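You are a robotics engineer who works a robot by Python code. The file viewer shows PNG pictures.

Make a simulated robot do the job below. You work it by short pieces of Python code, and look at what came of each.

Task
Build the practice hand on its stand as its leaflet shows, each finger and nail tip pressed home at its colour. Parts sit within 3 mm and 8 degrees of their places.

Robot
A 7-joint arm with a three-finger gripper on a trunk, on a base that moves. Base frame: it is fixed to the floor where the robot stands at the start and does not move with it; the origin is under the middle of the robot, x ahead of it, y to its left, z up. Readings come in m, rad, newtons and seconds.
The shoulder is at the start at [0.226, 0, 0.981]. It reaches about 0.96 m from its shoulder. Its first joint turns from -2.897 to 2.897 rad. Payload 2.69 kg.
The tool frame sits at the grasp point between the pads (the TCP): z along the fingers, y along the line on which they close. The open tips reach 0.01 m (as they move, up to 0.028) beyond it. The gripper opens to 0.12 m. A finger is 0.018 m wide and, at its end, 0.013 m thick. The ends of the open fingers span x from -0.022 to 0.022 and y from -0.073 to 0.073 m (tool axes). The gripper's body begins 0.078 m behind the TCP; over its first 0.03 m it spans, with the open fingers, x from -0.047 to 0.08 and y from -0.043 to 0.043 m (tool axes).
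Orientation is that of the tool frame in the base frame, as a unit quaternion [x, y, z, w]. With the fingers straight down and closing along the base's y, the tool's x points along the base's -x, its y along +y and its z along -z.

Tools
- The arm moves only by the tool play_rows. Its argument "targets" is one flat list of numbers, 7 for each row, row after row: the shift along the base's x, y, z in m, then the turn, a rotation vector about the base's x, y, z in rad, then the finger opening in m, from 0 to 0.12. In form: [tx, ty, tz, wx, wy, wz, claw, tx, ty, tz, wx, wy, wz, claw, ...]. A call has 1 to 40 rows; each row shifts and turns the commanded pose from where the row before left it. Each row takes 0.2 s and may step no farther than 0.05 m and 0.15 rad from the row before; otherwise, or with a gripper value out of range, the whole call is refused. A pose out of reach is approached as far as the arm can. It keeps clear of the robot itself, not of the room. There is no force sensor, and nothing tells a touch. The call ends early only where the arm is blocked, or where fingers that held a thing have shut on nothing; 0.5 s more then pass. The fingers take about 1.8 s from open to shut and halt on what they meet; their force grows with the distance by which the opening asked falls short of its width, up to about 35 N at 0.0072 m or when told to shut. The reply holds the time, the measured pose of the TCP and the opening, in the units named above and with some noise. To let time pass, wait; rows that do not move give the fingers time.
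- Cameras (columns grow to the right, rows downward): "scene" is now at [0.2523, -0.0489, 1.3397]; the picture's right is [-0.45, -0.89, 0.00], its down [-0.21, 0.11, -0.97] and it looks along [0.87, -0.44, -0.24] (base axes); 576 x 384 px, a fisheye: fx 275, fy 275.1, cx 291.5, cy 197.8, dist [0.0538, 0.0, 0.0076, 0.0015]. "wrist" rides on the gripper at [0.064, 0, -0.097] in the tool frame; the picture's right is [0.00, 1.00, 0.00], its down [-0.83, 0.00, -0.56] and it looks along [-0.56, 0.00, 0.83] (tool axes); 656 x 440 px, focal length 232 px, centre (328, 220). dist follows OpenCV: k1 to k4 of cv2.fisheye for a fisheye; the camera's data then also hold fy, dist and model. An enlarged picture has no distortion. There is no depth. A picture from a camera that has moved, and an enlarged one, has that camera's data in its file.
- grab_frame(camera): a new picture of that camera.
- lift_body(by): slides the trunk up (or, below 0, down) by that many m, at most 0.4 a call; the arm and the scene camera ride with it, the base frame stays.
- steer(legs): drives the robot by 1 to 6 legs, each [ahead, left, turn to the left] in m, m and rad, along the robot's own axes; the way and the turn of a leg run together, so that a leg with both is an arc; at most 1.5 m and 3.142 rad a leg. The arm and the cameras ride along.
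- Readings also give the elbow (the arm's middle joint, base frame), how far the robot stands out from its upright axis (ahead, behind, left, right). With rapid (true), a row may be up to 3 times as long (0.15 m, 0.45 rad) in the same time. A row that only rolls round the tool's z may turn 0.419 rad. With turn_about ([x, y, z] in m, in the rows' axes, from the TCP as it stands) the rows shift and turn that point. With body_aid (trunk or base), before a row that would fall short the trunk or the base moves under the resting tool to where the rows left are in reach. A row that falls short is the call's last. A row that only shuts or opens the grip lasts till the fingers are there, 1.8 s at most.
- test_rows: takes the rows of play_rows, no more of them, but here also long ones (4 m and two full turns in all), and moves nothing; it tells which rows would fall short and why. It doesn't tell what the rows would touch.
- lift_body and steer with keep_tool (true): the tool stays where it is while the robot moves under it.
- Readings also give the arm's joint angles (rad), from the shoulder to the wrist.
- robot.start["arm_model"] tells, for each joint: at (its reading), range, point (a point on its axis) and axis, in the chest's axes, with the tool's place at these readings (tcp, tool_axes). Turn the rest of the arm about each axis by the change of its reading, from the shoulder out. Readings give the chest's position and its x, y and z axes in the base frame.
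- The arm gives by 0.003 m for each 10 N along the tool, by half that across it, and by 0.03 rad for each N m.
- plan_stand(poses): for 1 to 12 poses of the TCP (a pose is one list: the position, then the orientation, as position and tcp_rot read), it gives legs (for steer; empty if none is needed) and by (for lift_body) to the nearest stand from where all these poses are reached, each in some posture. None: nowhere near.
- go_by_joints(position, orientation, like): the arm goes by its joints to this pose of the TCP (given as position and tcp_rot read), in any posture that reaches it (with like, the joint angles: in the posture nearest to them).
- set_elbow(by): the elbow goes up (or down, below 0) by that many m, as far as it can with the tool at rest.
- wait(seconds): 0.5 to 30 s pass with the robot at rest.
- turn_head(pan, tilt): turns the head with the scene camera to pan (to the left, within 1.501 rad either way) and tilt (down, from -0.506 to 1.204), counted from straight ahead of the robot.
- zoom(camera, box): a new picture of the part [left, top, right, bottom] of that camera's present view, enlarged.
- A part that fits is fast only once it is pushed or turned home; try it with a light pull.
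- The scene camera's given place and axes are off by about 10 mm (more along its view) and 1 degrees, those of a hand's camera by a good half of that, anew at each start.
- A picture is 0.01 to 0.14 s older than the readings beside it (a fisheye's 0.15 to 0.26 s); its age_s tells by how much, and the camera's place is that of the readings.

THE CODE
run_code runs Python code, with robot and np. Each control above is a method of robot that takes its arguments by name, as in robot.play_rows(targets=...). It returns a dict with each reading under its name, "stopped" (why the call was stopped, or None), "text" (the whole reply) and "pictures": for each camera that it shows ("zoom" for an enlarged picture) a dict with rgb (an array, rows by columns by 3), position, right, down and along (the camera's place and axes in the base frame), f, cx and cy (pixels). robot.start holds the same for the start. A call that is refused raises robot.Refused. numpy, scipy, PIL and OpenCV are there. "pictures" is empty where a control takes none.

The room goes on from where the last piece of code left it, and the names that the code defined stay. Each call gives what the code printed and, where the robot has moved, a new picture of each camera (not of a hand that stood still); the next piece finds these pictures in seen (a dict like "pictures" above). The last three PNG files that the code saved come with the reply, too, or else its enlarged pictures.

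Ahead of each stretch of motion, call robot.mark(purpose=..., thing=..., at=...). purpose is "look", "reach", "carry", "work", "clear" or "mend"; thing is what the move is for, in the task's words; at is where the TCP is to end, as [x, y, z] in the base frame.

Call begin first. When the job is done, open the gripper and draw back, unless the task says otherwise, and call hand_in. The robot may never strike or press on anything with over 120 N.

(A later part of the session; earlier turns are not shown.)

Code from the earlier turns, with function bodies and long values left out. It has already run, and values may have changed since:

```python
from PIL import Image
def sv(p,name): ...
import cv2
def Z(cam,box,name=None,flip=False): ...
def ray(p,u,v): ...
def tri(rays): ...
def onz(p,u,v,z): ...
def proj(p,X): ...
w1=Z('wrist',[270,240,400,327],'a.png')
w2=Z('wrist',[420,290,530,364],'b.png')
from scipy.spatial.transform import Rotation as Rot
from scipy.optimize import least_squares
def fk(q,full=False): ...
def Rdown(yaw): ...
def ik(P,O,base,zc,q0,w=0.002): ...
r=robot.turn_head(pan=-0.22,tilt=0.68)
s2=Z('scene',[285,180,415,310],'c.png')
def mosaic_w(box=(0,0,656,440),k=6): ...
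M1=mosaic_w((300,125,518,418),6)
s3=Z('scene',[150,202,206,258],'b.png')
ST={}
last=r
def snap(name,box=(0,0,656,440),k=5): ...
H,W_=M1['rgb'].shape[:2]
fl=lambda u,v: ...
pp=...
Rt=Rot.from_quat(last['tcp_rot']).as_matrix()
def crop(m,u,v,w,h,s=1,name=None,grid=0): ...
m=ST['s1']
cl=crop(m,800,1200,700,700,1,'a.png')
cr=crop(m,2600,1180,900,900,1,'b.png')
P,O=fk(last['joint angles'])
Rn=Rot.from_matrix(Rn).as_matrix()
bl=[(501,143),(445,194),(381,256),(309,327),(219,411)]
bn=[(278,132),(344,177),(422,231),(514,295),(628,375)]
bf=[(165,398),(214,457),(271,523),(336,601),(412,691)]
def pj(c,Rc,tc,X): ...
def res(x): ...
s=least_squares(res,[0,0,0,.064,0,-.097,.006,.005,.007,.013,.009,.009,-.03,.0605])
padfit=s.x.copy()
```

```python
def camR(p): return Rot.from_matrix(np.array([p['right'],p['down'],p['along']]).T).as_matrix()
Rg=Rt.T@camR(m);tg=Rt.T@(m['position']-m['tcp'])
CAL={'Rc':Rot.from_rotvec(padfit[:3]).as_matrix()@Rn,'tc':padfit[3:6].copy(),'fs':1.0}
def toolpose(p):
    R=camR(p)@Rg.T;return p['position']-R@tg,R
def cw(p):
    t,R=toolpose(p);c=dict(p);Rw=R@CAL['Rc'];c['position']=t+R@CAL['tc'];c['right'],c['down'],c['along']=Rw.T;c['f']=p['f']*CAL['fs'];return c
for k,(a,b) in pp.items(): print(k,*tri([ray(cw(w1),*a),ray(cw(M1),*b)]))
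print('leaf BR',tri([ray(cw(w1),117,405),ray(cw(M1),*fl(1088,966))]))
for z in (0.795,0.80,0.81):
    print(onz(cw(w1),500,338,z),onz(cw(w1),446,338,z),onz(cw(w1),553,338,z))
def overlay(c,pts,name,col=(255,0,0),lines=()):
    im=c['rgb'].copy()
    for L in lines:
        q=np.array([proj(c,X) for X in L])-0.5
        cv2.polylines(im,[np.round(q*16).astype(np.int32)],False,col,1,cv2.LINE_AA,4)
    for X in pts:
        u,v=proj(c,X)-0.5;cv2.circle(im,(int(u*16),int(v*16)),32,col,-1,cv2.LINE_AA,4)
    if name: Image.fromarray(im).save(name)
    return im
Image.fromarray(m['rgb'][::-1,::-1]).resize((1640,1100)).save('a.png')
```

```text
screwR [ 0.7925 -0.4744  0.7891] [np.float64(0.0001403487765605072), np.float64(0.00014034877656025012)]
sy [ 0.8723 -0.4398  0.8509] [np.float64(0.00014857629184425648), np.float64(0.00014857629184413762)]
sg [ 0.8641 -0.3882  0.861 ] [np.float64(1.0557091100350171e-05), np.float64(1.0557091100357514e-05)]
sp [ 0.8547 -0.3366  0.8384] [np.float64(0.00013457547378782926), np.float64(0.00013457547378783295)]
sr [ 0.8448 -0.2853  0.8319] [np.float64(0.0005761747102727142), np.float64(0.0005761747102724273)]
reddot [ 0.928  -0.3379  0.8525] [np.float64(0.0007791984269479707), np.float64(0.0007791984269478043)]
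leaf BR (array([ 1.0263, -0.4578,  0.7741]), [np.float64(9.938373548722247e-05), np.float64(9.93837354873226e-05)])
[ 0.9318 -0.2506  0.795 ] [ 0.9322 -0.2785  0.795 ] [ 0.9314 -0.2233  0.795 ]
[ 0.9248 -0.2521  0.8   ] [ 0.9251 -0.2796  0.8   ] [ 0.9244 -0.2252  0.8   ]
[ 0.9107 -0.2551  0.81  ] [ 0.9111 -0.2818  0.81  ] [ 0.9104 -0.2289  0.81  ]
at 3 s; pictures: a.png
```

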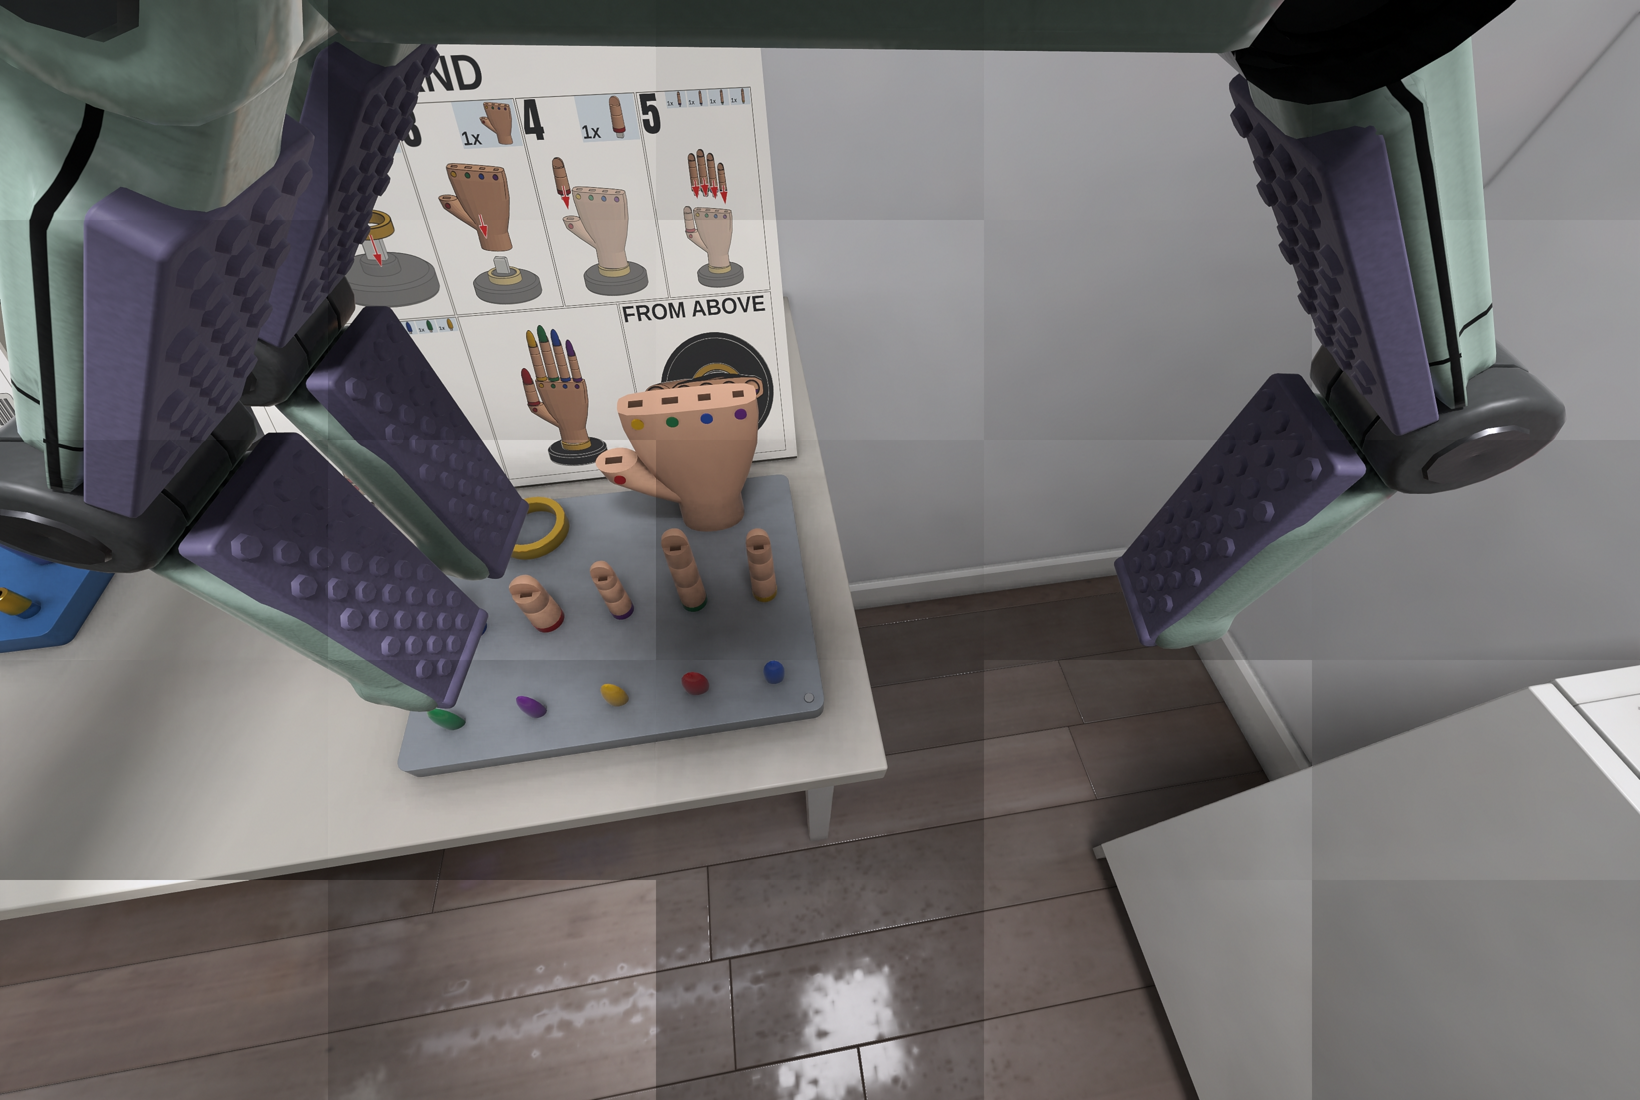

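```python
from scipy.interpolate import PchipInterpolator
CMD={'p':np.array(last['position']),'R':Rot.from_quat(last['tcp_rot']),'g':0.12}
def mkrows(pts,R=None,g=None,v=0.045,w=0.13,rad=0.04,rwin=(0,1),gwin=(0,1),acc=0.016,vend=None):
    P=[CMD['p']]+[np.array(p,float) for p in pts]
    D=[P[0]]
    for i in range(1,len(P)-1):
        a,b,c=P[i-1],P[i],P[i+1];la=np.linalg.norm(b-a);lc=np.linalg.norm(c-b)
        ra=min(rad,la*0.5);rc=min(rad,lc*0.5)
        A=b+(a-b)/la*ra;C=b+(c-b)/lc*rc
        for t in np.linspace(0,1,12):D.append((1-t)**2*A+2*t*(1-t)*b+t*t*C)
    D.append(P[-1]);D=np.array(D)
    S=np.r_[0,np.cumsum(np.linalg.norm(np.diff(D,axis=0),axis=1)+1e-12)];L=S[-1]
    R=CMD['R'] if R is None else R;g=CMD['g'] if g is None else g
    rv=(R*CMD['R'].inv()).as_rotvec()
    for n in range(1,41):
        k=np.arange(n);st=np.minimum(np.minimum((k+0.7)*acc,(n-k-0.3)*acc),v)
        if st.sum()<L and n<40: continue
        f=np.r_[0,np.cumsum(st)/st.sum()]
        fr=np.clip((f-rwin[0])/(rwin[1]-rwin[0]),0,1)
        if np.diff(fr).max()*np.linalg.norm(rv)<=w: break
    X=np.array([np.interp(f*L,S,D[:,j]) for j in range(3)]).T
    fg=np.clip((f-gwin[0])/(gwin[1]-gwin[0]),0,1)
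    rows=[]
    for i in range(n): rows+=list(X[i+1]-X[i])+list(rv*(fr[i+1]-fr[i]))+[g if fg[i+1]>0 else CMD['g']]
    return [float(x) for x in rows],P[-1],R,g
LOG=[]
def rep(r):
    e=(Rot.from_quat(r['tcp_rot'])*CMD['R'].inv()).as_rotvec()
    print('t',r['time'],'stop',r['stopped'],'pos',r['position'],'err mm',((np.array(r['position'])-CMD['p'])*1000).round(1),'rot err',e.round(4),'gap',r['finger_gap'],'q',r['joint angles'],'chest z',r['chest position'][2])
def go(pts,R=None,g=None,hold=0,**k):
    global last
    rows,p,R,g=mkrows(pts,R,g,**k)
    rows+=[0,0,0,0,0,0,float(g)]*hold
    last=robot.play_rows(targets=rows);CMD.update(p=p,R=R,g=g);LOG.append((dict(CMD),{k:v for k,v in last.items() if k!='pictures'}));rep(last)
    if last['stopped']: print(last['text'])
    return last
def test(pts,R=None,g=None,**k): print(robot.test_rows(targets=mkrows(pts,R,g,**k)[0])['text'])
def grip(g):
    global last
    last=robot.play_rows(targets=[0,0,0,0,0,0,float(g)]);CMD['g']=g;rep(last);return last
def mark(p,t,at): robot.mark(purpose=p,thing=t,at=[float(a) for a in at])
tgt=[0.915,-0.254,0.96]
test([[0.87,-0.28,1.03],tgt],Rdown(0.17),0.08)
mark('reach','ring',[0.925,-0.252,0.815])
go([[0.87,-0.28,1.03],tgt],Rdown(0.17),0.08);print(last['text'],last['pictures'].keys())
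m=snap('s2');Image.fromarray(m['rgb'][::-1,::-1]).resize((1640,1100)).save('a.png')
```

```text
every row is in reach
t 6.2 stop None pos [0.915, -0.2536, 0.96] err mm [0.  0.4 0. ] rot err [ 0.      0.     -0.0039] gap 0.0801 q [-0.665, 1.894, 1.264, 1.782, 1.18, 1.784, 1.765] chest z 0.9818
time: 6.2
position: [0.915, -0.2536, 0.96]
tcp_rot: [-0.083, 0.997, 0.0, 0.0]
finger_gap: 0.0801
joint angles: [-0.665, 1.894, 1.264, 1.782, 1.18, 1.784, 1.765]
elbow: [0.7586, 0.0616, 1.1064]
joints allow a turn about the tool's z of: [1.222, -4.887]
trunk travel left (down, up): [-0.558, 0.055]
robot x, y, heading: [0.244, -0.1192, -0.005]
stands out: [0.715, 0.306, 0.306, 0.306]
chest position: [0.3749, -0.1201, 0.9818]
chest axes: [[1.0, 0.0001, 0.0], [-0.0001, 1.0, 0.0], [0.0, 0.0, 1.0]]
head pan, tilt: [-0.22, 0.682] dict_keys([])
at 6 s; pictures: scene, wrist, a.png
```

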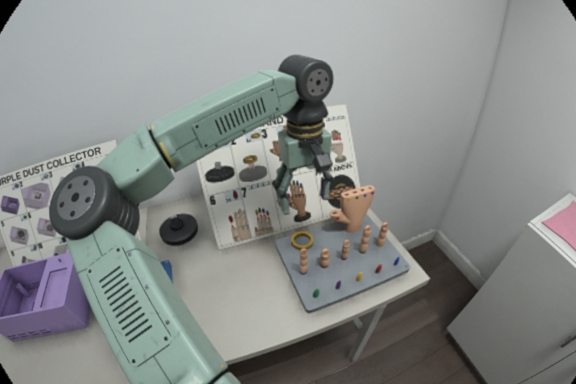

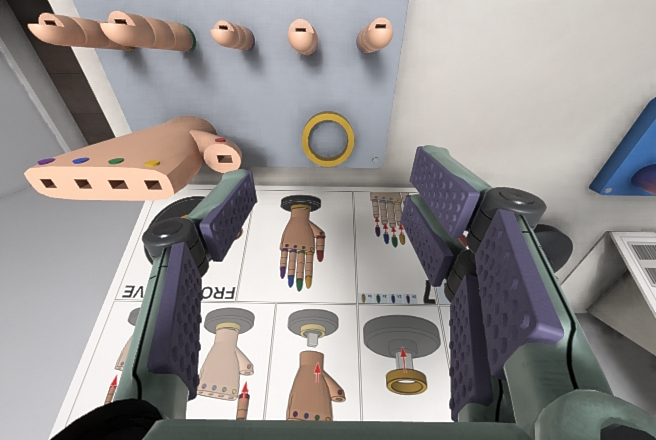

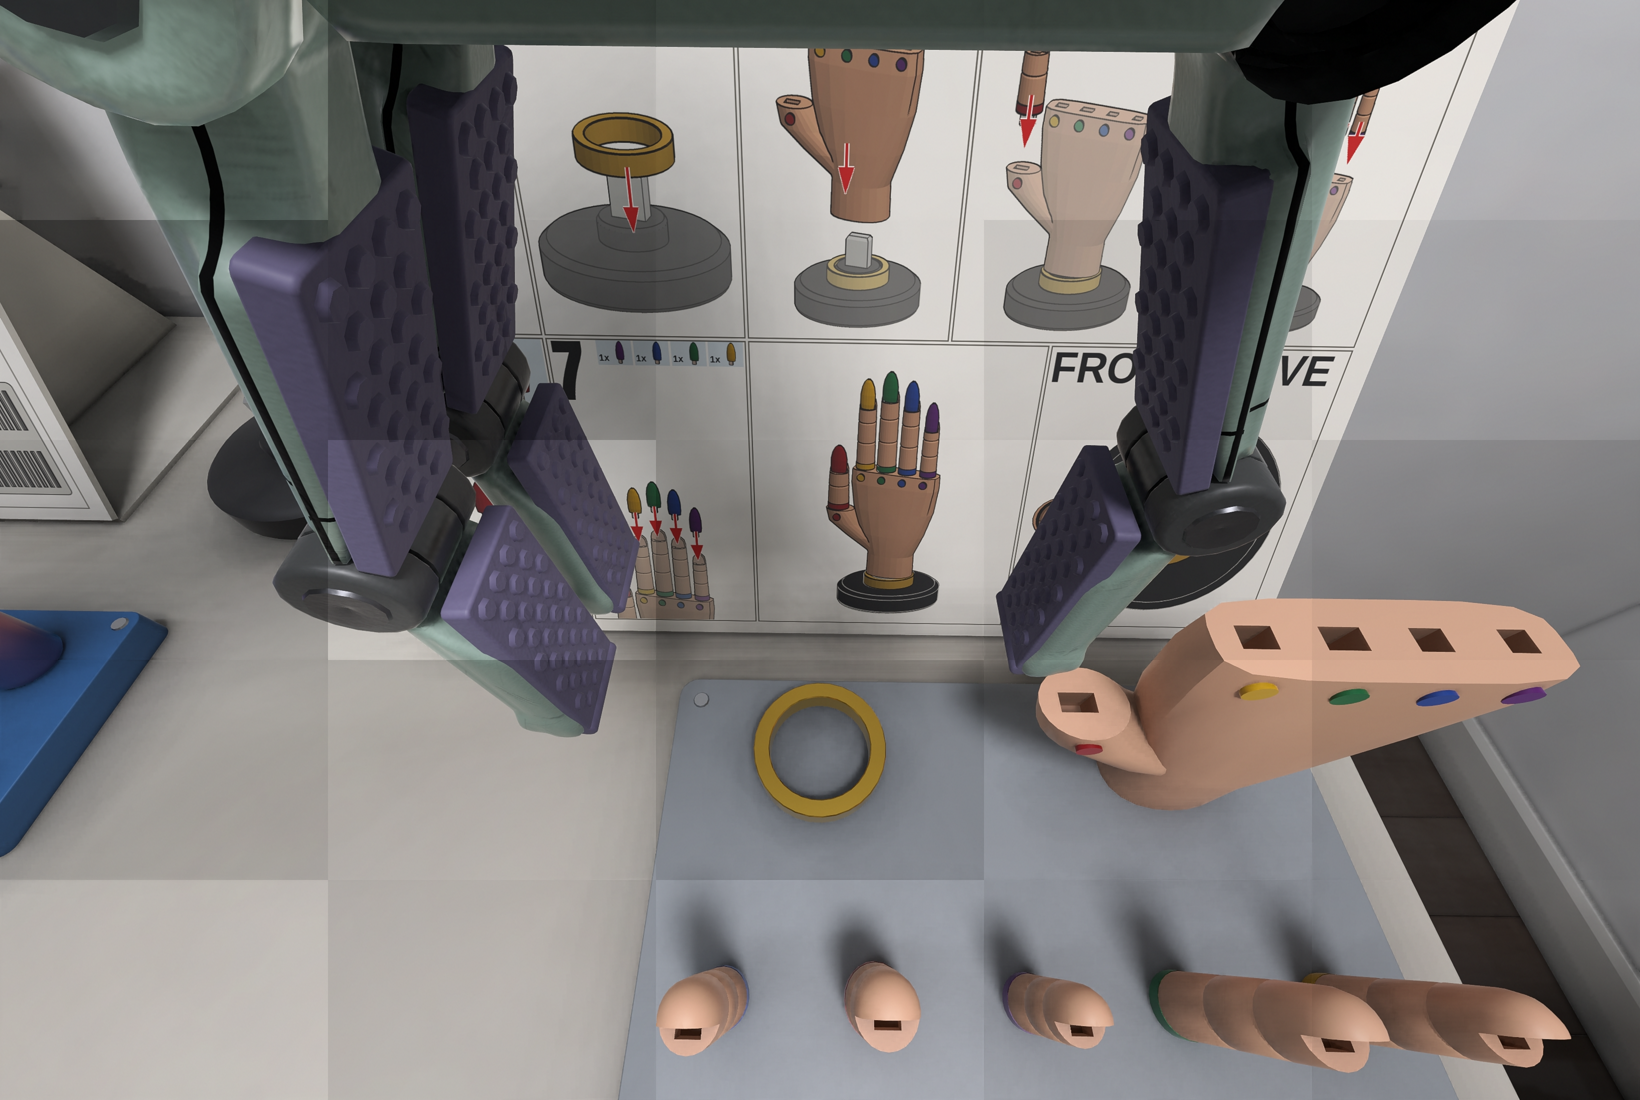

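```python
SC={}
SC['leafL']=Z('scene',[190,125,300,250]);SC['leafR']=Z('scene',[270,100,385,235]);SC['palm']=Z('scene',[315,175,385,245],'c.png');SC['tray']=Z('scene',[272,200,415,315]);SC['stand']=Z('scene',[150,200,208,258])
up=lambda u,v:(3280-2*u,2200-2*v)
a1,a2=cw(ST['s1']),cw(ST['s2'])
F={'py':((634.5,404),(1257,637)),'pg':((669.5,400.5),(1345,639)),'pb':((704,397),(1432,640)),'pp':((737.5,394),(1519,641)),'pr':((613,460),(1078.5,702)),
'sy':((758,548),(1512,1044)),'sg':((675,548.5),(1338,1045)),'sp':((602,579),(1082,1031)),'sr':((524,595),(888,1025)),
'l1':((617.5,304.5),(1049,346)),'l2':((769,289.5),(1354,347)),'l3':((563,306),(950,341))}
X0={}
for k,(a,b) in F.items():
    X0[k],e=tri([ray(a1,*up(*a)),ray(a2,*up(*b))]);print(k,X0[k],round(e[0]*1000,2))
def ortho(c,C,ex,ey,w,h,ppm):
    # image u along ex, v along ey, centre C
    nu,nv=int(round(w*ppm)),int(round(h*ppm))
    U,V=np.meshgrid((np.arange(nu)+0.5-nu/2)/ppm,(np.arange(nv)+0.5-nv/2)/ppm)
    D=np.array(C)+U[...,None]*ex+V[...,None]*ey-c['position']
    z=D@c['along'];mu=c['cx']+c['f']*(D@c['right'])/z-0.5;mv=c['cy']+c['f']*(D@c['down'])/z-0.5
    return cv2.remap(c['rgb'],mu.astype(np.float32),mv.astype(np.float32),cv2.INTER_CUBIC)
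def axes(yaw): return np.array([np.cos(yaw),np.sin(yaw),0]),np.array([-np.sin(yaw),np.cos(yaw),0])
ax,ay=axes(0.168)
C=(X0['pg']+X0['pb'])/2
Image.fromarray(np.vstack([ortho(c,C,-ay,-ax,0.12,0.04,10000) for c in (a1,a2)])).save('a.png')
Image.fromarray(np.hstack([ortho(c,[0.923,-0.252,0.80],-ay,-ax,0.08,0.08,6000) for c in (cw(w1),a1,a2)])).save('b.png')
```

```text
py [ 0.9415 -0.3612  0.9132] 0.7
pg [ 0.945 -0.383  0.913] 0.57
pb [ 0.9488 -0.4048  0.9127] 0.51
pp [ 0.9523 -0.4262  0.9126] 0.65
pr [ 0.9367 -0.3346  0.8658] 0.76
sy [ 0.8699 -0.4404  0.855 ] 0.48
sg [ 0.8619 -0.3895  0.8656] 0.61
sp [ 0.853  -0.3382  0.8422] 0.75
sr [ 0.8444 -0.2868  0.8353] 1.03
l1 [ 1.0688 -0.3201  0.9002] 0.65
l2 [ 1.0879 -0.4378  0.9017] 0.5
l3 [ 1.0602 -0.281   0.9039] 0.37
at 6 s; pictures: c.png, a.png, b.png
```

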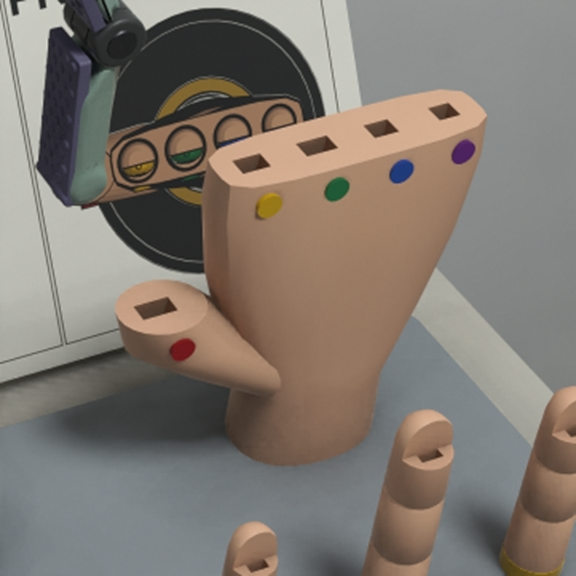

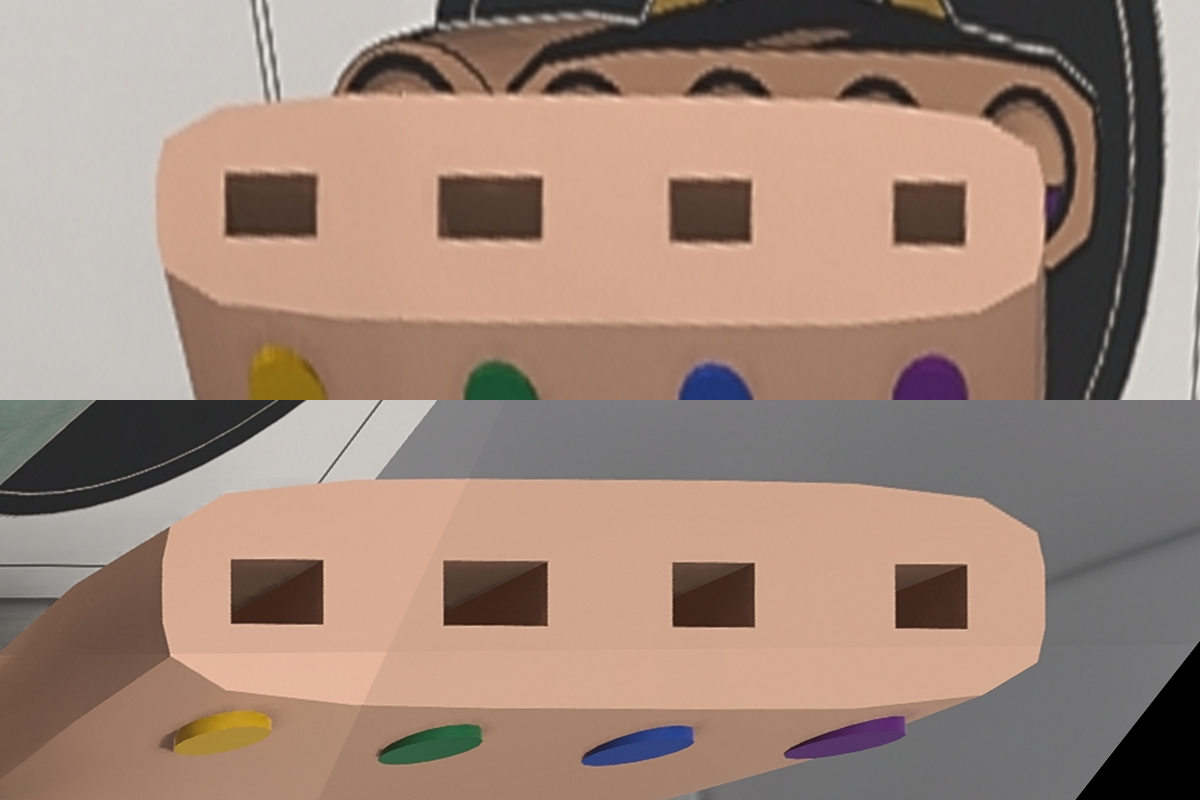

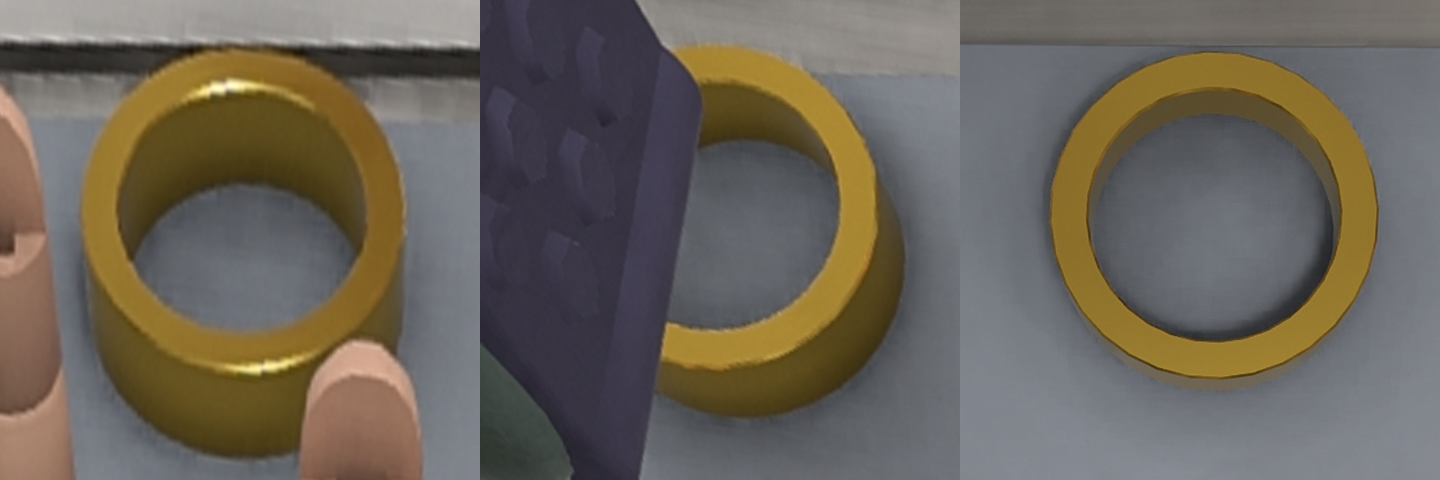

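```python
LP=np.array([X0['l1'],X0['l2'],X0['l3'],[1.0235,-0.4578,0.778],np.array([1.0235,-0.4578,0.778])+0.2*axes(0.16)[1]])
Lc=LP.mean(0);Ln=np.linalg.svd(LP-Lc)[2][2];Ln*=np.sign(Ln[2]);Lx=np.cross([0,0,1],Ln);Lx/=np.linalg.norm(Lx);Ly=np.cross(Lx,Ln);print(Ln,Lx,Ly,(LP-Lc)@Ln)
Lc=Lc-0.1*Lx-0.07*Ly
LW,LH,LPP=0.46,0.32,3000
def lrect(c): return cv2.cvtColor(ortho(c,Lc,Lx,Ly,LW,LH,LPP),cv2.COLOR_RGB2GRAY)
g1_,g2_=lrect(a1),lrect(a2)
Image.fromarray(np.vstack([g1_,g2_])).resize((920,1280)).save('a.png')
def edgepos(prof,sign):
    g=sign*np.gradient(cv2.GaussianBlur(prof.astype(np.float32).reshape(1,-1),(0,0),1.5).ravel());i=int(np.argmax(g[2:-2]))+2
    a=i
    while a>0 and g[a-1]>0.4*g[i]:a-=1
    b=i
    while b<len(g)-1 and g[b+1]>0.4*g[i]:b+=1
    w=g[a:b+1]-0.4*g[i];return (w*np.arange(a,b+1)).sum()/w.sum()+0.5,g[i]
def rectfit(c,C,yaw,w,h,mg=0.0015,ppm=20000,it=2):
    ax,ay=axes(yaw);C=np.array(C,float)
    for _ in range(it):
        im=ortho(c,C,-ay,-ax,w+2*mg,h+2*mg,ppm).astype(float).mean(2);H,W=im.shape;n=int(2*mg*ppm)
        hh=max(4,int((h/2-mg*0.8)*ppm));ww=max(4,int((w/2-mg*0.8)*ppm))
        pr=im[H//2-hh:H//2+hh].mean(0);pc=im[:,W//2-ww:W//2+ww].mean(1)
        l,g1=edgepos(pr[:n],-1);r_,g2=edgepos(pr[-n:],1);r_+=W-n
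        t,g3=edgepos(pc[:n],-1);b,g4=edgepos(pc[-n:],1);b+=H-n
        C=C-ay*((l+r_)/2-W/2)/ppm-ax*((t+b)/2-H/2)/ppm;mg=min(mg,0.001)
    return C,(r_-l)/ppm,(b-t)/ppm,min(g1,g2,g3,g4)
SW={'py':0.0092,'pg':0.0104,'pb':0.0082,'pp':0.0072,'pr':0.0116}
OBS=[] # (stop, point id, normalised x,y by the given f, sigma)
def addobs(stop,p,pid,uv,sig=0.0006): OBS.append((stop,pid,(uv[0]-p['cx'])/p['f'],(uv[1]-p['cy'])/p['f'],sig))
ST['s0']=w1
for sname in ('s1','s2'):
    c=cw(ST[sname])
    for k in SW:
        C,w,h,g=rectfit(c,X0[k],0.16,SW[k],0.0064,0.002);print(sname,k,C,round(w*1e3,2),round(h*1e3,2),round(g,1));addobs(sname,ST[sname],k,proj(c,C),0.0004)
```

```text
[-0.8707 -0.1463  0.4696] [ 0.1657 -0.9862  0.    ] [-0.4631 -0.0778 -0.8829] [-0.0016 -0.0003  0.0019  0.0006 -0.0006]
s1 py [ 0.9406 -0.3617  0.9132] 9.15 6.34 9.4
s1 pg [ 0.9441 -0.3833  0.913 ] 10.44 6.33 9.4
s1 pb [ 0.9479 -0.4049  0.9127] 8.16 6.34 9.5
s1 pp [ 0.9514 -0.4266  0.9126] 7.22 6.29 9.8
s1 pr [ 0.9355 -0.335   0.8658] 11.58 6.32 9.5
s2 py [ 0.9421 -0.3617  0.9132] 9.23 6.46 22.8
s2 pg [ 0.9458 -0.3834  0.913 ] 10.4 6.46 19.9
s2 pb [ 0.9494 -0.4052  0.9127] 8.23 6.47 20.5
s2 pp [ 0.953  -0.4268  0.9126] 7.21 6.45 22.8
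s2 pr [ 0.9373 -0.3349  0.8658] 11.6 6.45 18.7
at 6 s; pictures: a.png
```

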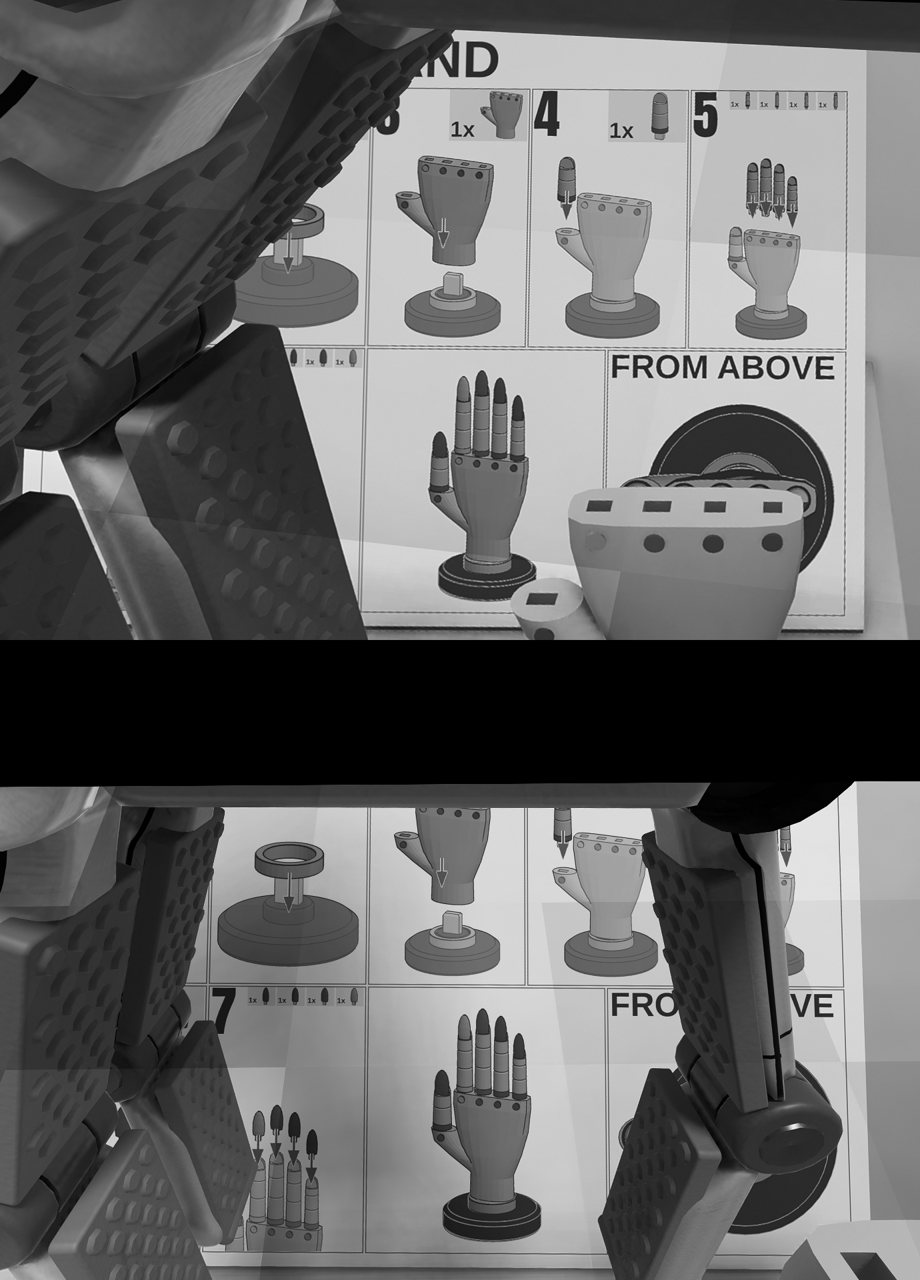

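```python
from scipy.sparse import lil_matrix
TPL={}
def Lpt(u,v): return Lc+(u-LW*LPP/2)/LPP*Lx+(v-LH*LPP/2)/LPP*Ly
def addtpl(g,boxes,tag):
    mk=np.zeros_like(g)
    for b in boxes: mk[int(b[1]*1.5):int(b[3]*1.5),int(b[0]*1.5):int(b[2]*1.5)]=255
    for u,v in cv2.goodFeaturesToTrack(cv2.GaussianBlur(g,(0,0),1.5),80,0.03,32,mask=mk,blockSize=9).reshape(-1,2).astype(int):
        k='L%s%d_%d'%(tag,u,v);TPL[k]=(u,v,g[v-16:v+17,u-16:u+17].copy());X0[k]=Lpt(u+.5,v+.5)
addtpl(g2_,[(232,182,632,380),(255,380,595,610)],'a');addtpl(g1_,[(420,45,835,170),(650,170,835,385)],'b')
def matchleaf(stop,p,c,R=24,thr=0.88):
    g=cv2.GaussianBlur(lrect(c),(0,0),1.0);out=[]
    for k,(u,v,T) in TPL.items():
        S=g[max(v-16-R,0):v+17+R,u-16-R:u+17+R]
        if S.shape!=(33+2*R,33+2*R):continue
        s=cv2.matchTemplate(S,cv2.GaussianBlur(T,(0,0),1.0),cv2.TM_CCOEFF_NORMED);j,i=np.unravel_index(s.argmax(),s.shape)
        if s[j,i]<thr or min(i,j)==0 or max(i,j)==2*R:continue
        gx=(s[j,i+1]-s[j,i-1])/2;gy=(s[j+1,i]-s[j-1,i])/2
        Hh=np.array([[s[j,i+1]+s[j,i-1]-2*s[j,i],(s[j+1,i+1]+s[j-1,i-1]-s[j+1,i-1]-s[j-1,i+1])/4],[0,s[j+1,i]+s[j-1,i]-2*s[j,i]]]);Hh[1,0]=Hh[0,1]
        d=-np.linalg.solve(Hh,[gx,gy])
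        if np.abs(d).max()>1:continue
        out.append((k,u,v,u+i-R+d[0],v+j-R+d[1]))
    if len(out)<6: print(stop,'few',len(out));return []
    A=np.array([o[1:] for o in out],np.float32);Hm,inl=cv2.findHomography(A[:,:2],A[:,2:],cv2.RANSAC,0.8)
    res=[(o[0],proj(c,Lpt(o[3]+.5,o[4]+.5))) for o,i in zip(out,inl.ravel()) if i]
    print(stop,'leaflet matches',len(res),'of',len(out))
    if p is not None:
        for k,uv in res:addobs(stop,p,k,uv,0.0005)
    return res
matchleaf('s1',ST['s1'],a1);matchleaf('s2',ST['s2'],a2)
for k in ('sy','sg','sp','sr'):
    addobs('s0',w1,k,pp[k][0],0.002);addobs('s1',M1,k,pp[k][1],0.0015);addobs('s2',ST['s2'],k,up(*F[k][1]),0.003)
X0['screwR']=np.array([0.7925,-0.4744,0.79]);addobs('s0',w1,'screwR',pp['screwR'][0],0.001);addobs('s1',M1,'screwR',pp['screwR'][1],0.001)
X0['screwL']=np.array([0.94,-0.2,0.79]);addobs('s0',w1,'screwL',(603,340),0.002);addobs('s2',ST['s2'],'screwL',up(701,700),0.001)
POSE={}
def BA(sp=0.0003,sr=0.001,sfs=0.01,verbose=True):
    cnt={}
    for o in OBS:cnt.setdefault(o[1],set()).add(o[0])
    ob=[o for o in OBS if len(cnt[o[1]])>1];ss=sorted({o[0] for o in ob});ps=sorted({o[1] for o in ob})
    si=np.array([ss.index(o[0]) for o in ob]);pi=np.array([ps.index(o[1]) for o in ob]);xy=np.array([o[2:4] for o in ob]);sg=np.array([o[4] for o in ob])
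    tp=[toolpose(ST[s]) for s in ss];T0=np.array([t[0] for t in tp]);R0=np.array([t[1] for t in tp]);ns=len(ss)
    def padres(x,fs):
        f1,f2=cl['f'],cr['f'];cl['f']*=fs;cr['f']*=fs;o=res(x);cl['f'],cr['f']=f1,f2;return o
    def f(x):
        Rc=Rot.from_rotvec(x[:3]).as_matrix()@Rn;tc=x[3:6];fs=x[14];d=x[15:15+6*ns].reshape(-1,6);X=x[15+6*ns:].reshape(-1,3)
        R=Rot.from_rotvec(d[:,3:]).as_matrix()@R0;Cc=T0+d[:,:3]+R@tc;Rw=R@Rc
        D=np.einsum('nij,ni->nj',Rw[si],X[pi]-Cc[si]);e=(fs*D[:,:2]/D[:,2:]-xy)/sg[:,None]
        return np.r_[e.ravel(),(d/np.r_[[sp]*3,[sr]*3]).ravel(),(fs-1)/sfs,padres(x[:14],fs)/4]
    x0=np.r_[padfit,1,np.zeros(6*ns),np.array([X0[p] for p in ps]).ravel()]
    s=least_squares(f,x0,loss='soft_l1',f_scale=2,x_scale=0.001,max_nfev=40);x=s.x
    sd=np.sqrt(np.diag(np.linalg.pinv(s.jac.T@s.jac)))
    CAL.update(Rc=Rot.from_rotvec(x[:3]).as_matrix()@Rn,tc=x[3:6],fs=x[14]);d=x[15:15+6*ns].reshape(-1,6)
    for i,k in enumerate(ss):POSE[k]=(T0[i]+d[i,:3],Rot.from_rotvec(d[i,3:]).as_matrix()@R0[i])
    for i,k in enumerate(ps):X0[k]=x[15+6*ns+3*i:18+6*ns+3*i]
    print('mount',x[:6],'fs',x[14],'\n sd',sd[:6],sd[14],'rms',s.fun[:2*len(ob)].std(),'pad',padres(x[:14],x[14]).std(),x[6:14])
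    if verbose:
        for i,k in enumerate(ss):print(k,(d[i]*1000).round(2))
    return x
xb=BA()
for k in X0:
    if k[0]!='L':print(k,X0[k])
```

```text
s1 leaflet matches 50 of 97
s2 leaflet matches 65 of 69
mount [ 0.0056 -0.0039 -0.007   0.0543 -0.0014 -0.0857] fs 0.9954010347567267 
 sd [0.0021 0.0022 0.0014 0.0006 0.0003 0.0006] 0.0048016192752098966 rms 0.2343869379351317 pad 0.9799569712178263 [ 0.0065 -0.0001  0.0084  0.0128  0.0089  0.0084 -0.0362  0.061 ]
s0 [ 0.05  0.03  0.02  0.14 -0.22  0.06]
s1 [-0.04 -0.09 -0.01 -0.27  0.02 -0.12]
s2 [-0.01  0.05 -0.01  0.05  0.13  0.06]
py [ 0.9424 -0.3624  0.9129]
pg [ 0.9458 -0.3842  0.913 ]
pb [ 0.9494 -0.406   0.9129]
pp [ 0.9529 -0.4278  0.9129]
pr [ 0.9377 -0.3357  0.8651]
sy [ 0.8701 -0.4416  0.8551]
sg [ 0.8621 -0.3905  0.8653]
sp [ 0.8536 -0.339   0.8419]
sr [ 0.8451 -0.2875  0.8342]
l1 [ 1.0688 -0.3201  0.9002]
l2 [ 1.0879 -0.4378  0.9017]
l3 [ 1.0602 -0.281   0.9039]
screwR [ 0.7917 -0.476   0.7929]
screwL [ 0.9405 -0.1978  0.7927]
at 6 s; pictures: none, as the robot has not moved
```

```python
def cs(name,p=None):
    p=ST[name] if p is None else p
    t,R=POSE[name] if name in POSE else toolpose(p)
    c=dict(p);Rw=R@CAL['Rc'];c['position']=t+R@CAL['tc'];c['right'],c['down'],c['along']=Rw.T;c['f']=p['f']*CAL['fs'];c['T']=(t,R);return c
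def ct(p):
    c=dict(p);c['position']=CAL['tc'];c['right'],c['down'],c['along']=CAL['Rc'].T;c['f']=p['f']*CAL['fs'];return c
def ony(c,u,v,y):
    o,d=ray(c,u,v);return o+d*(y-o[1])/d[1]
for uv,y in [((1012,672),-.04),((997,594),-.04),((596,733),.04),((615,645),.04),((628,611),.04)]: print(ony(ct(ST['s2']),*up(*uv),y))
a0,a1,a2=cs('s0'),cs('s1'),cs('s2')
Image.fromarray(np.hstack([ortho(c,[0.926,-0.254,0.804],-ay,-ax,0.08,0.08,6000) for c in (a0,a1,a2)])).save('b.png')
```

```text
[ 0.0093 -0.04    0.0229]
[-0.0086 -0.04    0.023 ]
[0.0221 0.04   0.023 ]
[0.0044 0.04   0.0226]
[-0.005   0.04    0.0256]
at 6 s; pictures: b.png
```

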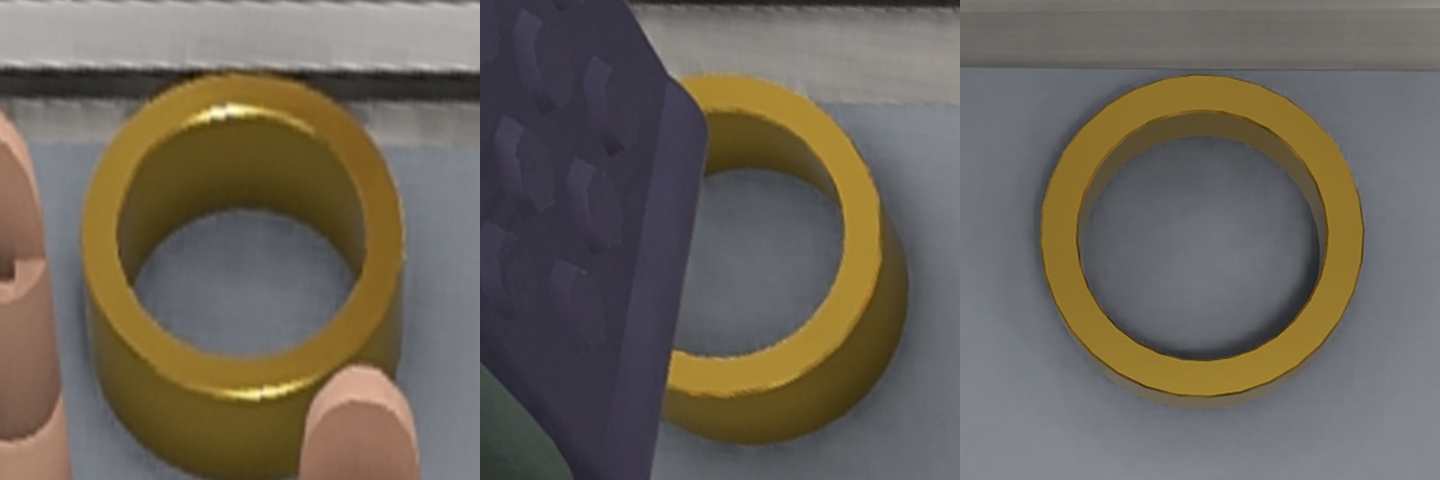

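```python
mark('reach','ring',[0.9268,-0.2545,0.8215])
go([[0.9268,-0.2545,0.90],[0.9268,-0.2545,0.8215]],g=0.068)
grip(0.046)
m=snap('s3');Image.fromarray(m['rgb'][::-1,::-1]).resize((1640,1100)).save('a.png')
```

```text
t 7.8 stop None pos [0.9274, -0.254, 0.8211] err mm [ 0.6  0.5 -0.4] rot err [-0.002  -0.0002 -0.0017] gap 0.068 q [-0.672, 1.723, 1.482, 1.894, 1.398, 1.604, 1.74] chest z 0.9819
t 9.1 stop None pos [0.9272, -0.254, 0.8243] err mm [0.4 0.5 2.8] rot err [ 0.      0.     -0.0017] gap 0.053 q [-0.672, 1.724, 1.48, 1.892, 1.396, 1.607, 1.742] chest z 0.9819
at 9 s; pictures: scene, wrist, a.png
```

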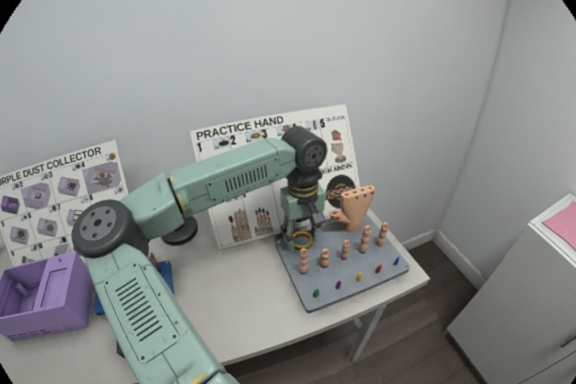

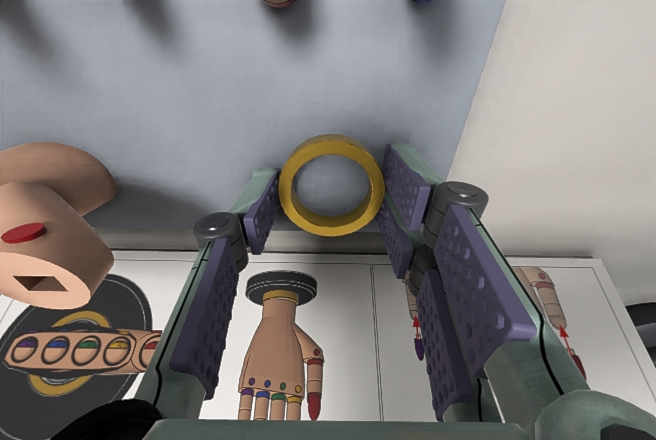

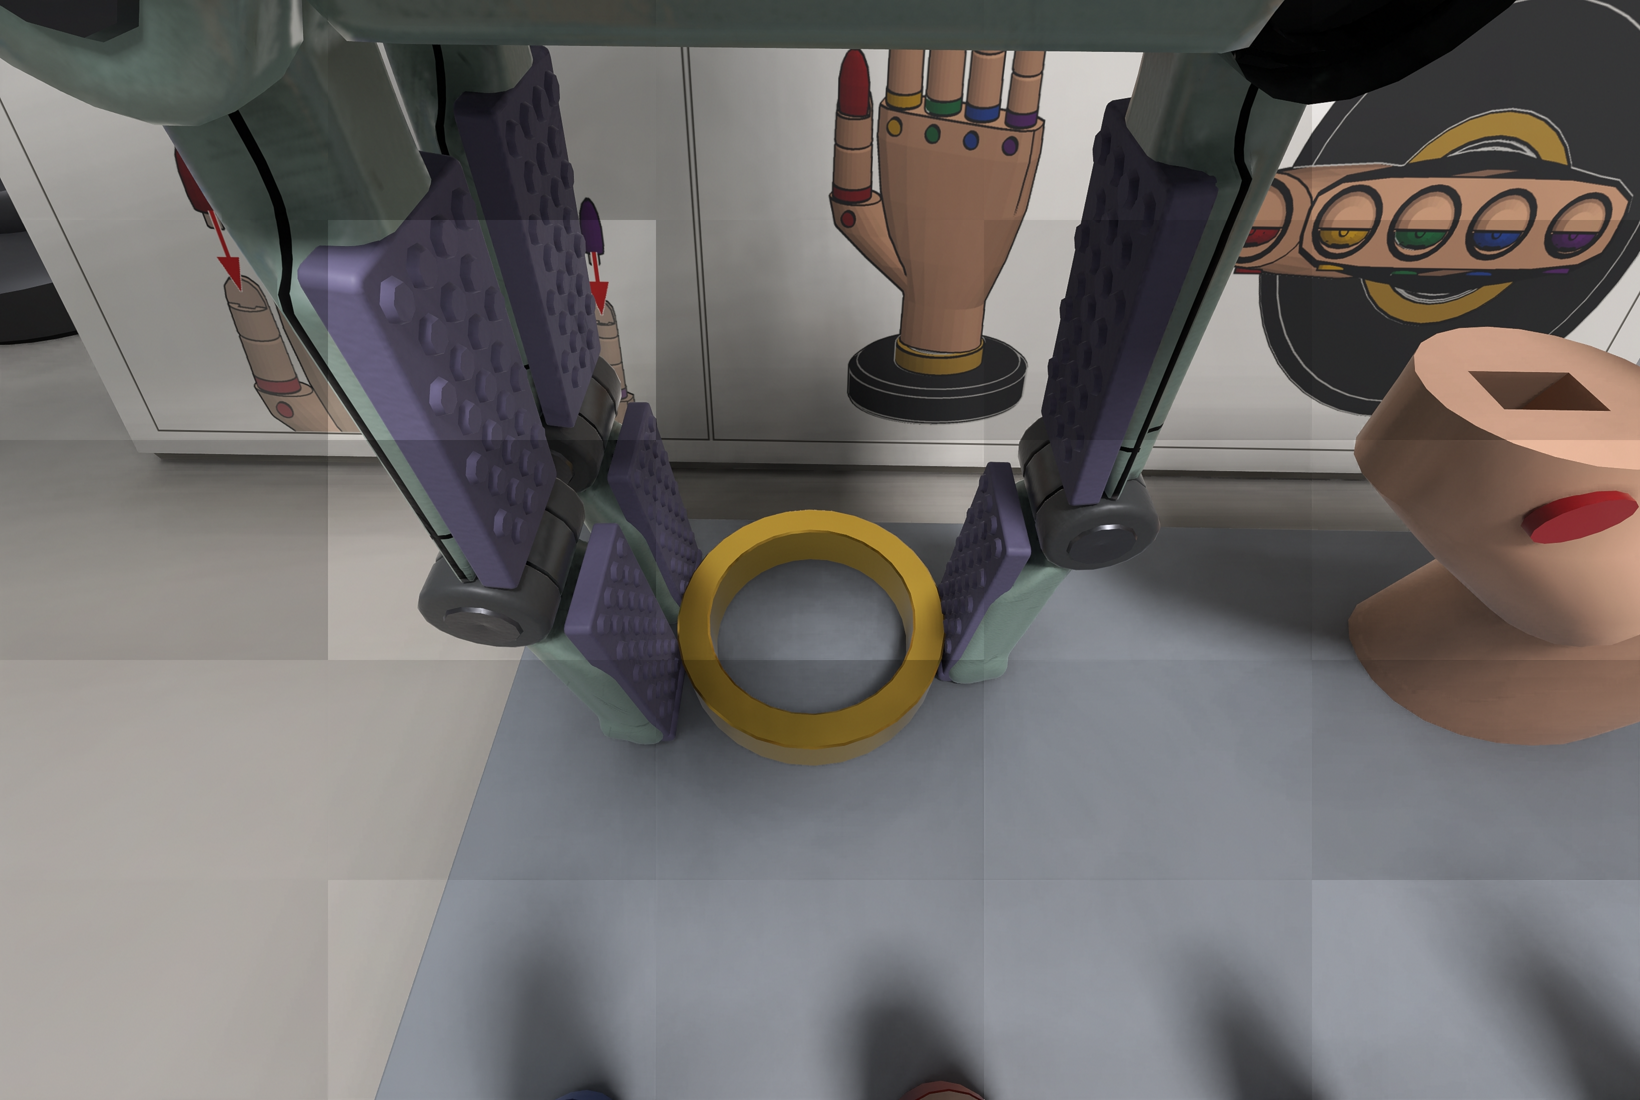

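```python
print(last['text'])
a3=cs('s3');matchleaf('s3',ST['s3'],a3)
C,w,h,g=rectfit(a3,X0['pr'],0.16,SW['pr'],0.0064,0.002);print(C,w,h,g);addobs('s3',ST['s3'],'pr',proj(a3,C),0.0006)
xb=BA();a3=cs('s3')
for k in ('py','pp','pr','screwL','screwR'):print(k,X0[k])
for uv,y in [((945,680),-.0265),((674,739),.0265),((1011,553),-.0275),((590,628),.0275)]: print(ony(ct(ST['s3']),*up(*uv),y))
# scene camera pose from known points
SCAL={'dr':np.zeros(3),'dt':np.zeros(3),'fs':1.0}
def csn(p):
    c=dict(p);R=Rot.from_rotvec(SCAL['dr']).as_matrix()@camR(p);c['right'],c['down'],c['along']=R.T;c['position']=p['position']+SCAL['dt'];c['f']=p['f']*SCAL['fs'];return c
SOBS=[(SC['palm'],k,uv) for k,uv in {'py':(251.5,163.5),'pg':(317,145.5),'pb':(381,128.5),'pp':(443.5,111.5),'pr':(155,308.5),'sg':(430,456),'sp':(257,566)}.items()]
SOBS+=[(s2,'screwR',(516.5,369.5)),(s2,'sr',(165,305)),(s2,'sy',(414,201))]
def fitscene(SOBS):
    def f(x):
        SCAL.update(dr=x[:3],dt=x[3:6],fs=x[6])
        return np.r_[np.concatenate([(proj(csn(p),X0[k])-uv)/p['f']/0.0004 for p,k,uv in SOBS]),x[:3]/0.02,x[3:6]/0.02,(x[6]-1)/0.005]
    s=least_squares(f,[0,0,0,0,0,0,1],loss='soft_l1');f(s.x);print('scene',s.x,s.fun[:-7].std())
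fitscene(SOBS)
Z('scene',[270,205,330,265],'a.png');sv(SC['stand'],'b.png')
```

```text
time: 9.1
position: [0.9272, -0.254, 0.8243]
tcp_rot: [-0.084, 0.996, 0.0, 0.0]
finger_gap: 0.053
joint angles: [-0.672, 1.724, 1.48, 1.892, 1.396, 1.607, 1.742]
elbow: [0.7743, 0.0703, 1.0353]
joints allow a turn about the tool's z of: [1.222, -4.887]
trunk travel left (down, up): [-0.558, 0.055]
robot x, y, heading: [0.244, -0.1192, -0.005]
stands out: [0.728, 0.306, 0.306, 0.306]
chest position: [0.3747, -0.12, 0.9819]
chest axes: [[1.0, 0.0, 0.0004], [0.0, 1.0, -0.0001], [-0.0004, 0.0001, 1.0]]
head pan, tilt: [-0.22, 0.682]
s3 leaflet matches 10 of 10
[ 0.9372 -0.3351  0.8651] 0.011466476653079235 0.0063957009611909695 21.793839
mount [ 0.007  -0.0049 -0.0066  0.0545 -0.0013 -0.086 ] fs 0.9981776023567904 
 sd [0.0016 0.0014 0.0012 0.0005 0.0002 0.0006] 0.0031480170798032017 rms 0.20788143980165577 pad 1.149042687588505 [ 0.0065 -0.0002  0.0084  0.0129  0.009   0.0085 -0.0361  0.0612]
s0 [ 0.05  0.05  0.01  0.19 -0.2   0.14]
s1 [-0.13 -0.1   0.04  0.05 -0.14 -0.01]
s2 [ 0.23 -0.22 -0.26 -0.15  0.09 -0.34]
s3 [-0.14  0.27  0.19 -0.42  0.01  0.48]
py [ 0.9426 -0.3628  0.9128]
pp [ 0.9531 -0.4281  0.9129]
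pr [ 0.9382 -0.3361  0.8647]
screwL [ 0.9412 -0.1983  0.7921]
screwR [ 0.7923 -0.4763  0.7928]
[ 0.011  -0.0265  0.0232]
[0.0216 0.0265 0.0279]
[ 0.0102 -0.0275 -0.0206]
[ 0.0217  0.0275 -0.0198]
scene [ 0.0112 -0.0025  0.0112 -0.013   0.0003  0.0101  0.9995] 1.0399938776392674
at 9 s; pictures: a.png, b.png
```

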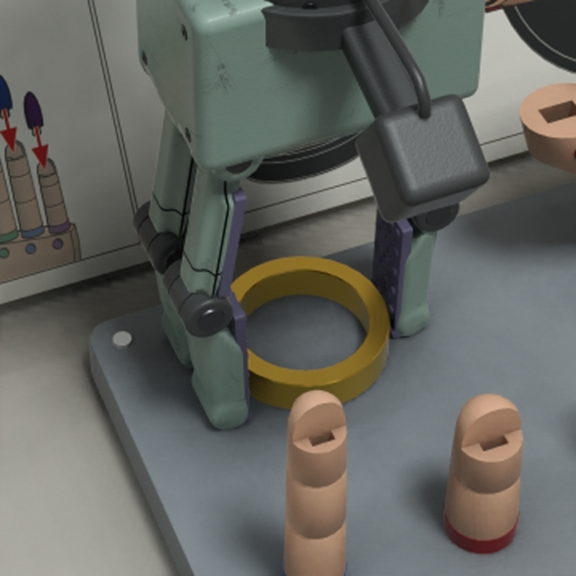

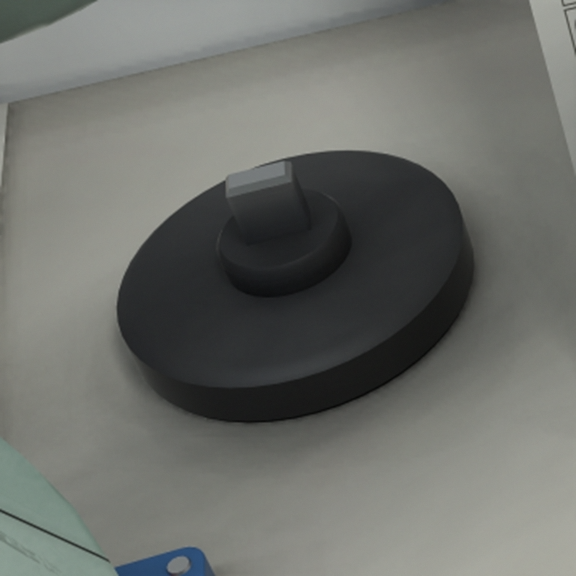

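```python
print(tri([ray(cs('s0',w2),373,329),ray(csn(SC['stand']),258,174)]))
print('leaflet left edge',Lpt(25*1.5,630*1.5),Lpt(25*1.5,0), onz(a3,*up(140,452),0.778))
print('other leaflet',onz(a2,*up(112,520),0.775),onz(a2,*up(167,630),0.785))
Image.fromarray(ortho(ct(ST['s3']),[0,0,0.0203],np.array([0,-1.,0]),np.array([1.,0,0]),0.08,0.08,6000)).save('a.png')
```

```text
(array([1.0472, 0.0657, 0.8339]), [np.float64(3.605165258176212e-05), np.float64(3.60516525812297e-05)])
leaflet left edge [ 0.9544 -0.0449  0.7773] [ 1.1003 -0.0204  1.0554] [ 0.9591 -0.039   0.778 ]
other leaflet [0.9901 0.1721 0.775 ] [0.9314 0.0725 0.785 ]
at 9 s; pictures: a.png
```

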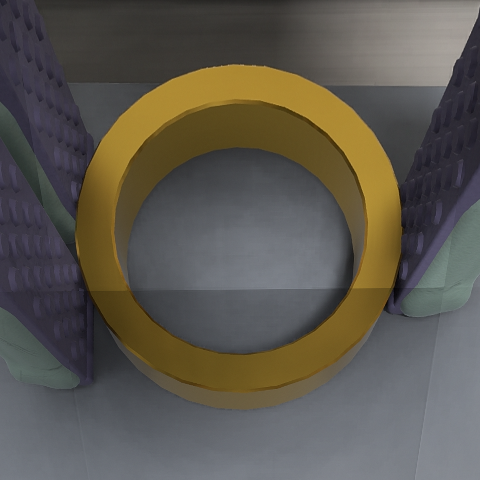

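```python
pts=[[0.927,-0.254,0.915],[0.945,0.04,0.92],[1.022,0.062,0.905]]
test(pts,rad=0.07)
mark('carry','ring',[1.047,0.066,0.83])
go(pts,rad=0.07)
m=snap('s4');Image.fromarray(m['rgb'][::-1,::-1]).resize((1640,1100)).save('a.png')
```

```text
every row is in reach
t 12.1 stop None pos [1.0217, 0.0615, 0.9045] err mm [-0.3 -0.5 -0.5] rot err [ 0.      0.     -0.0017] gap 0.053 q [-1.042, 1.82, 1.449, 1.389, 1.344, 1.733, 2.592] chest z 0.9816
at 12 s; pictures: scene, wrist, a.png
```

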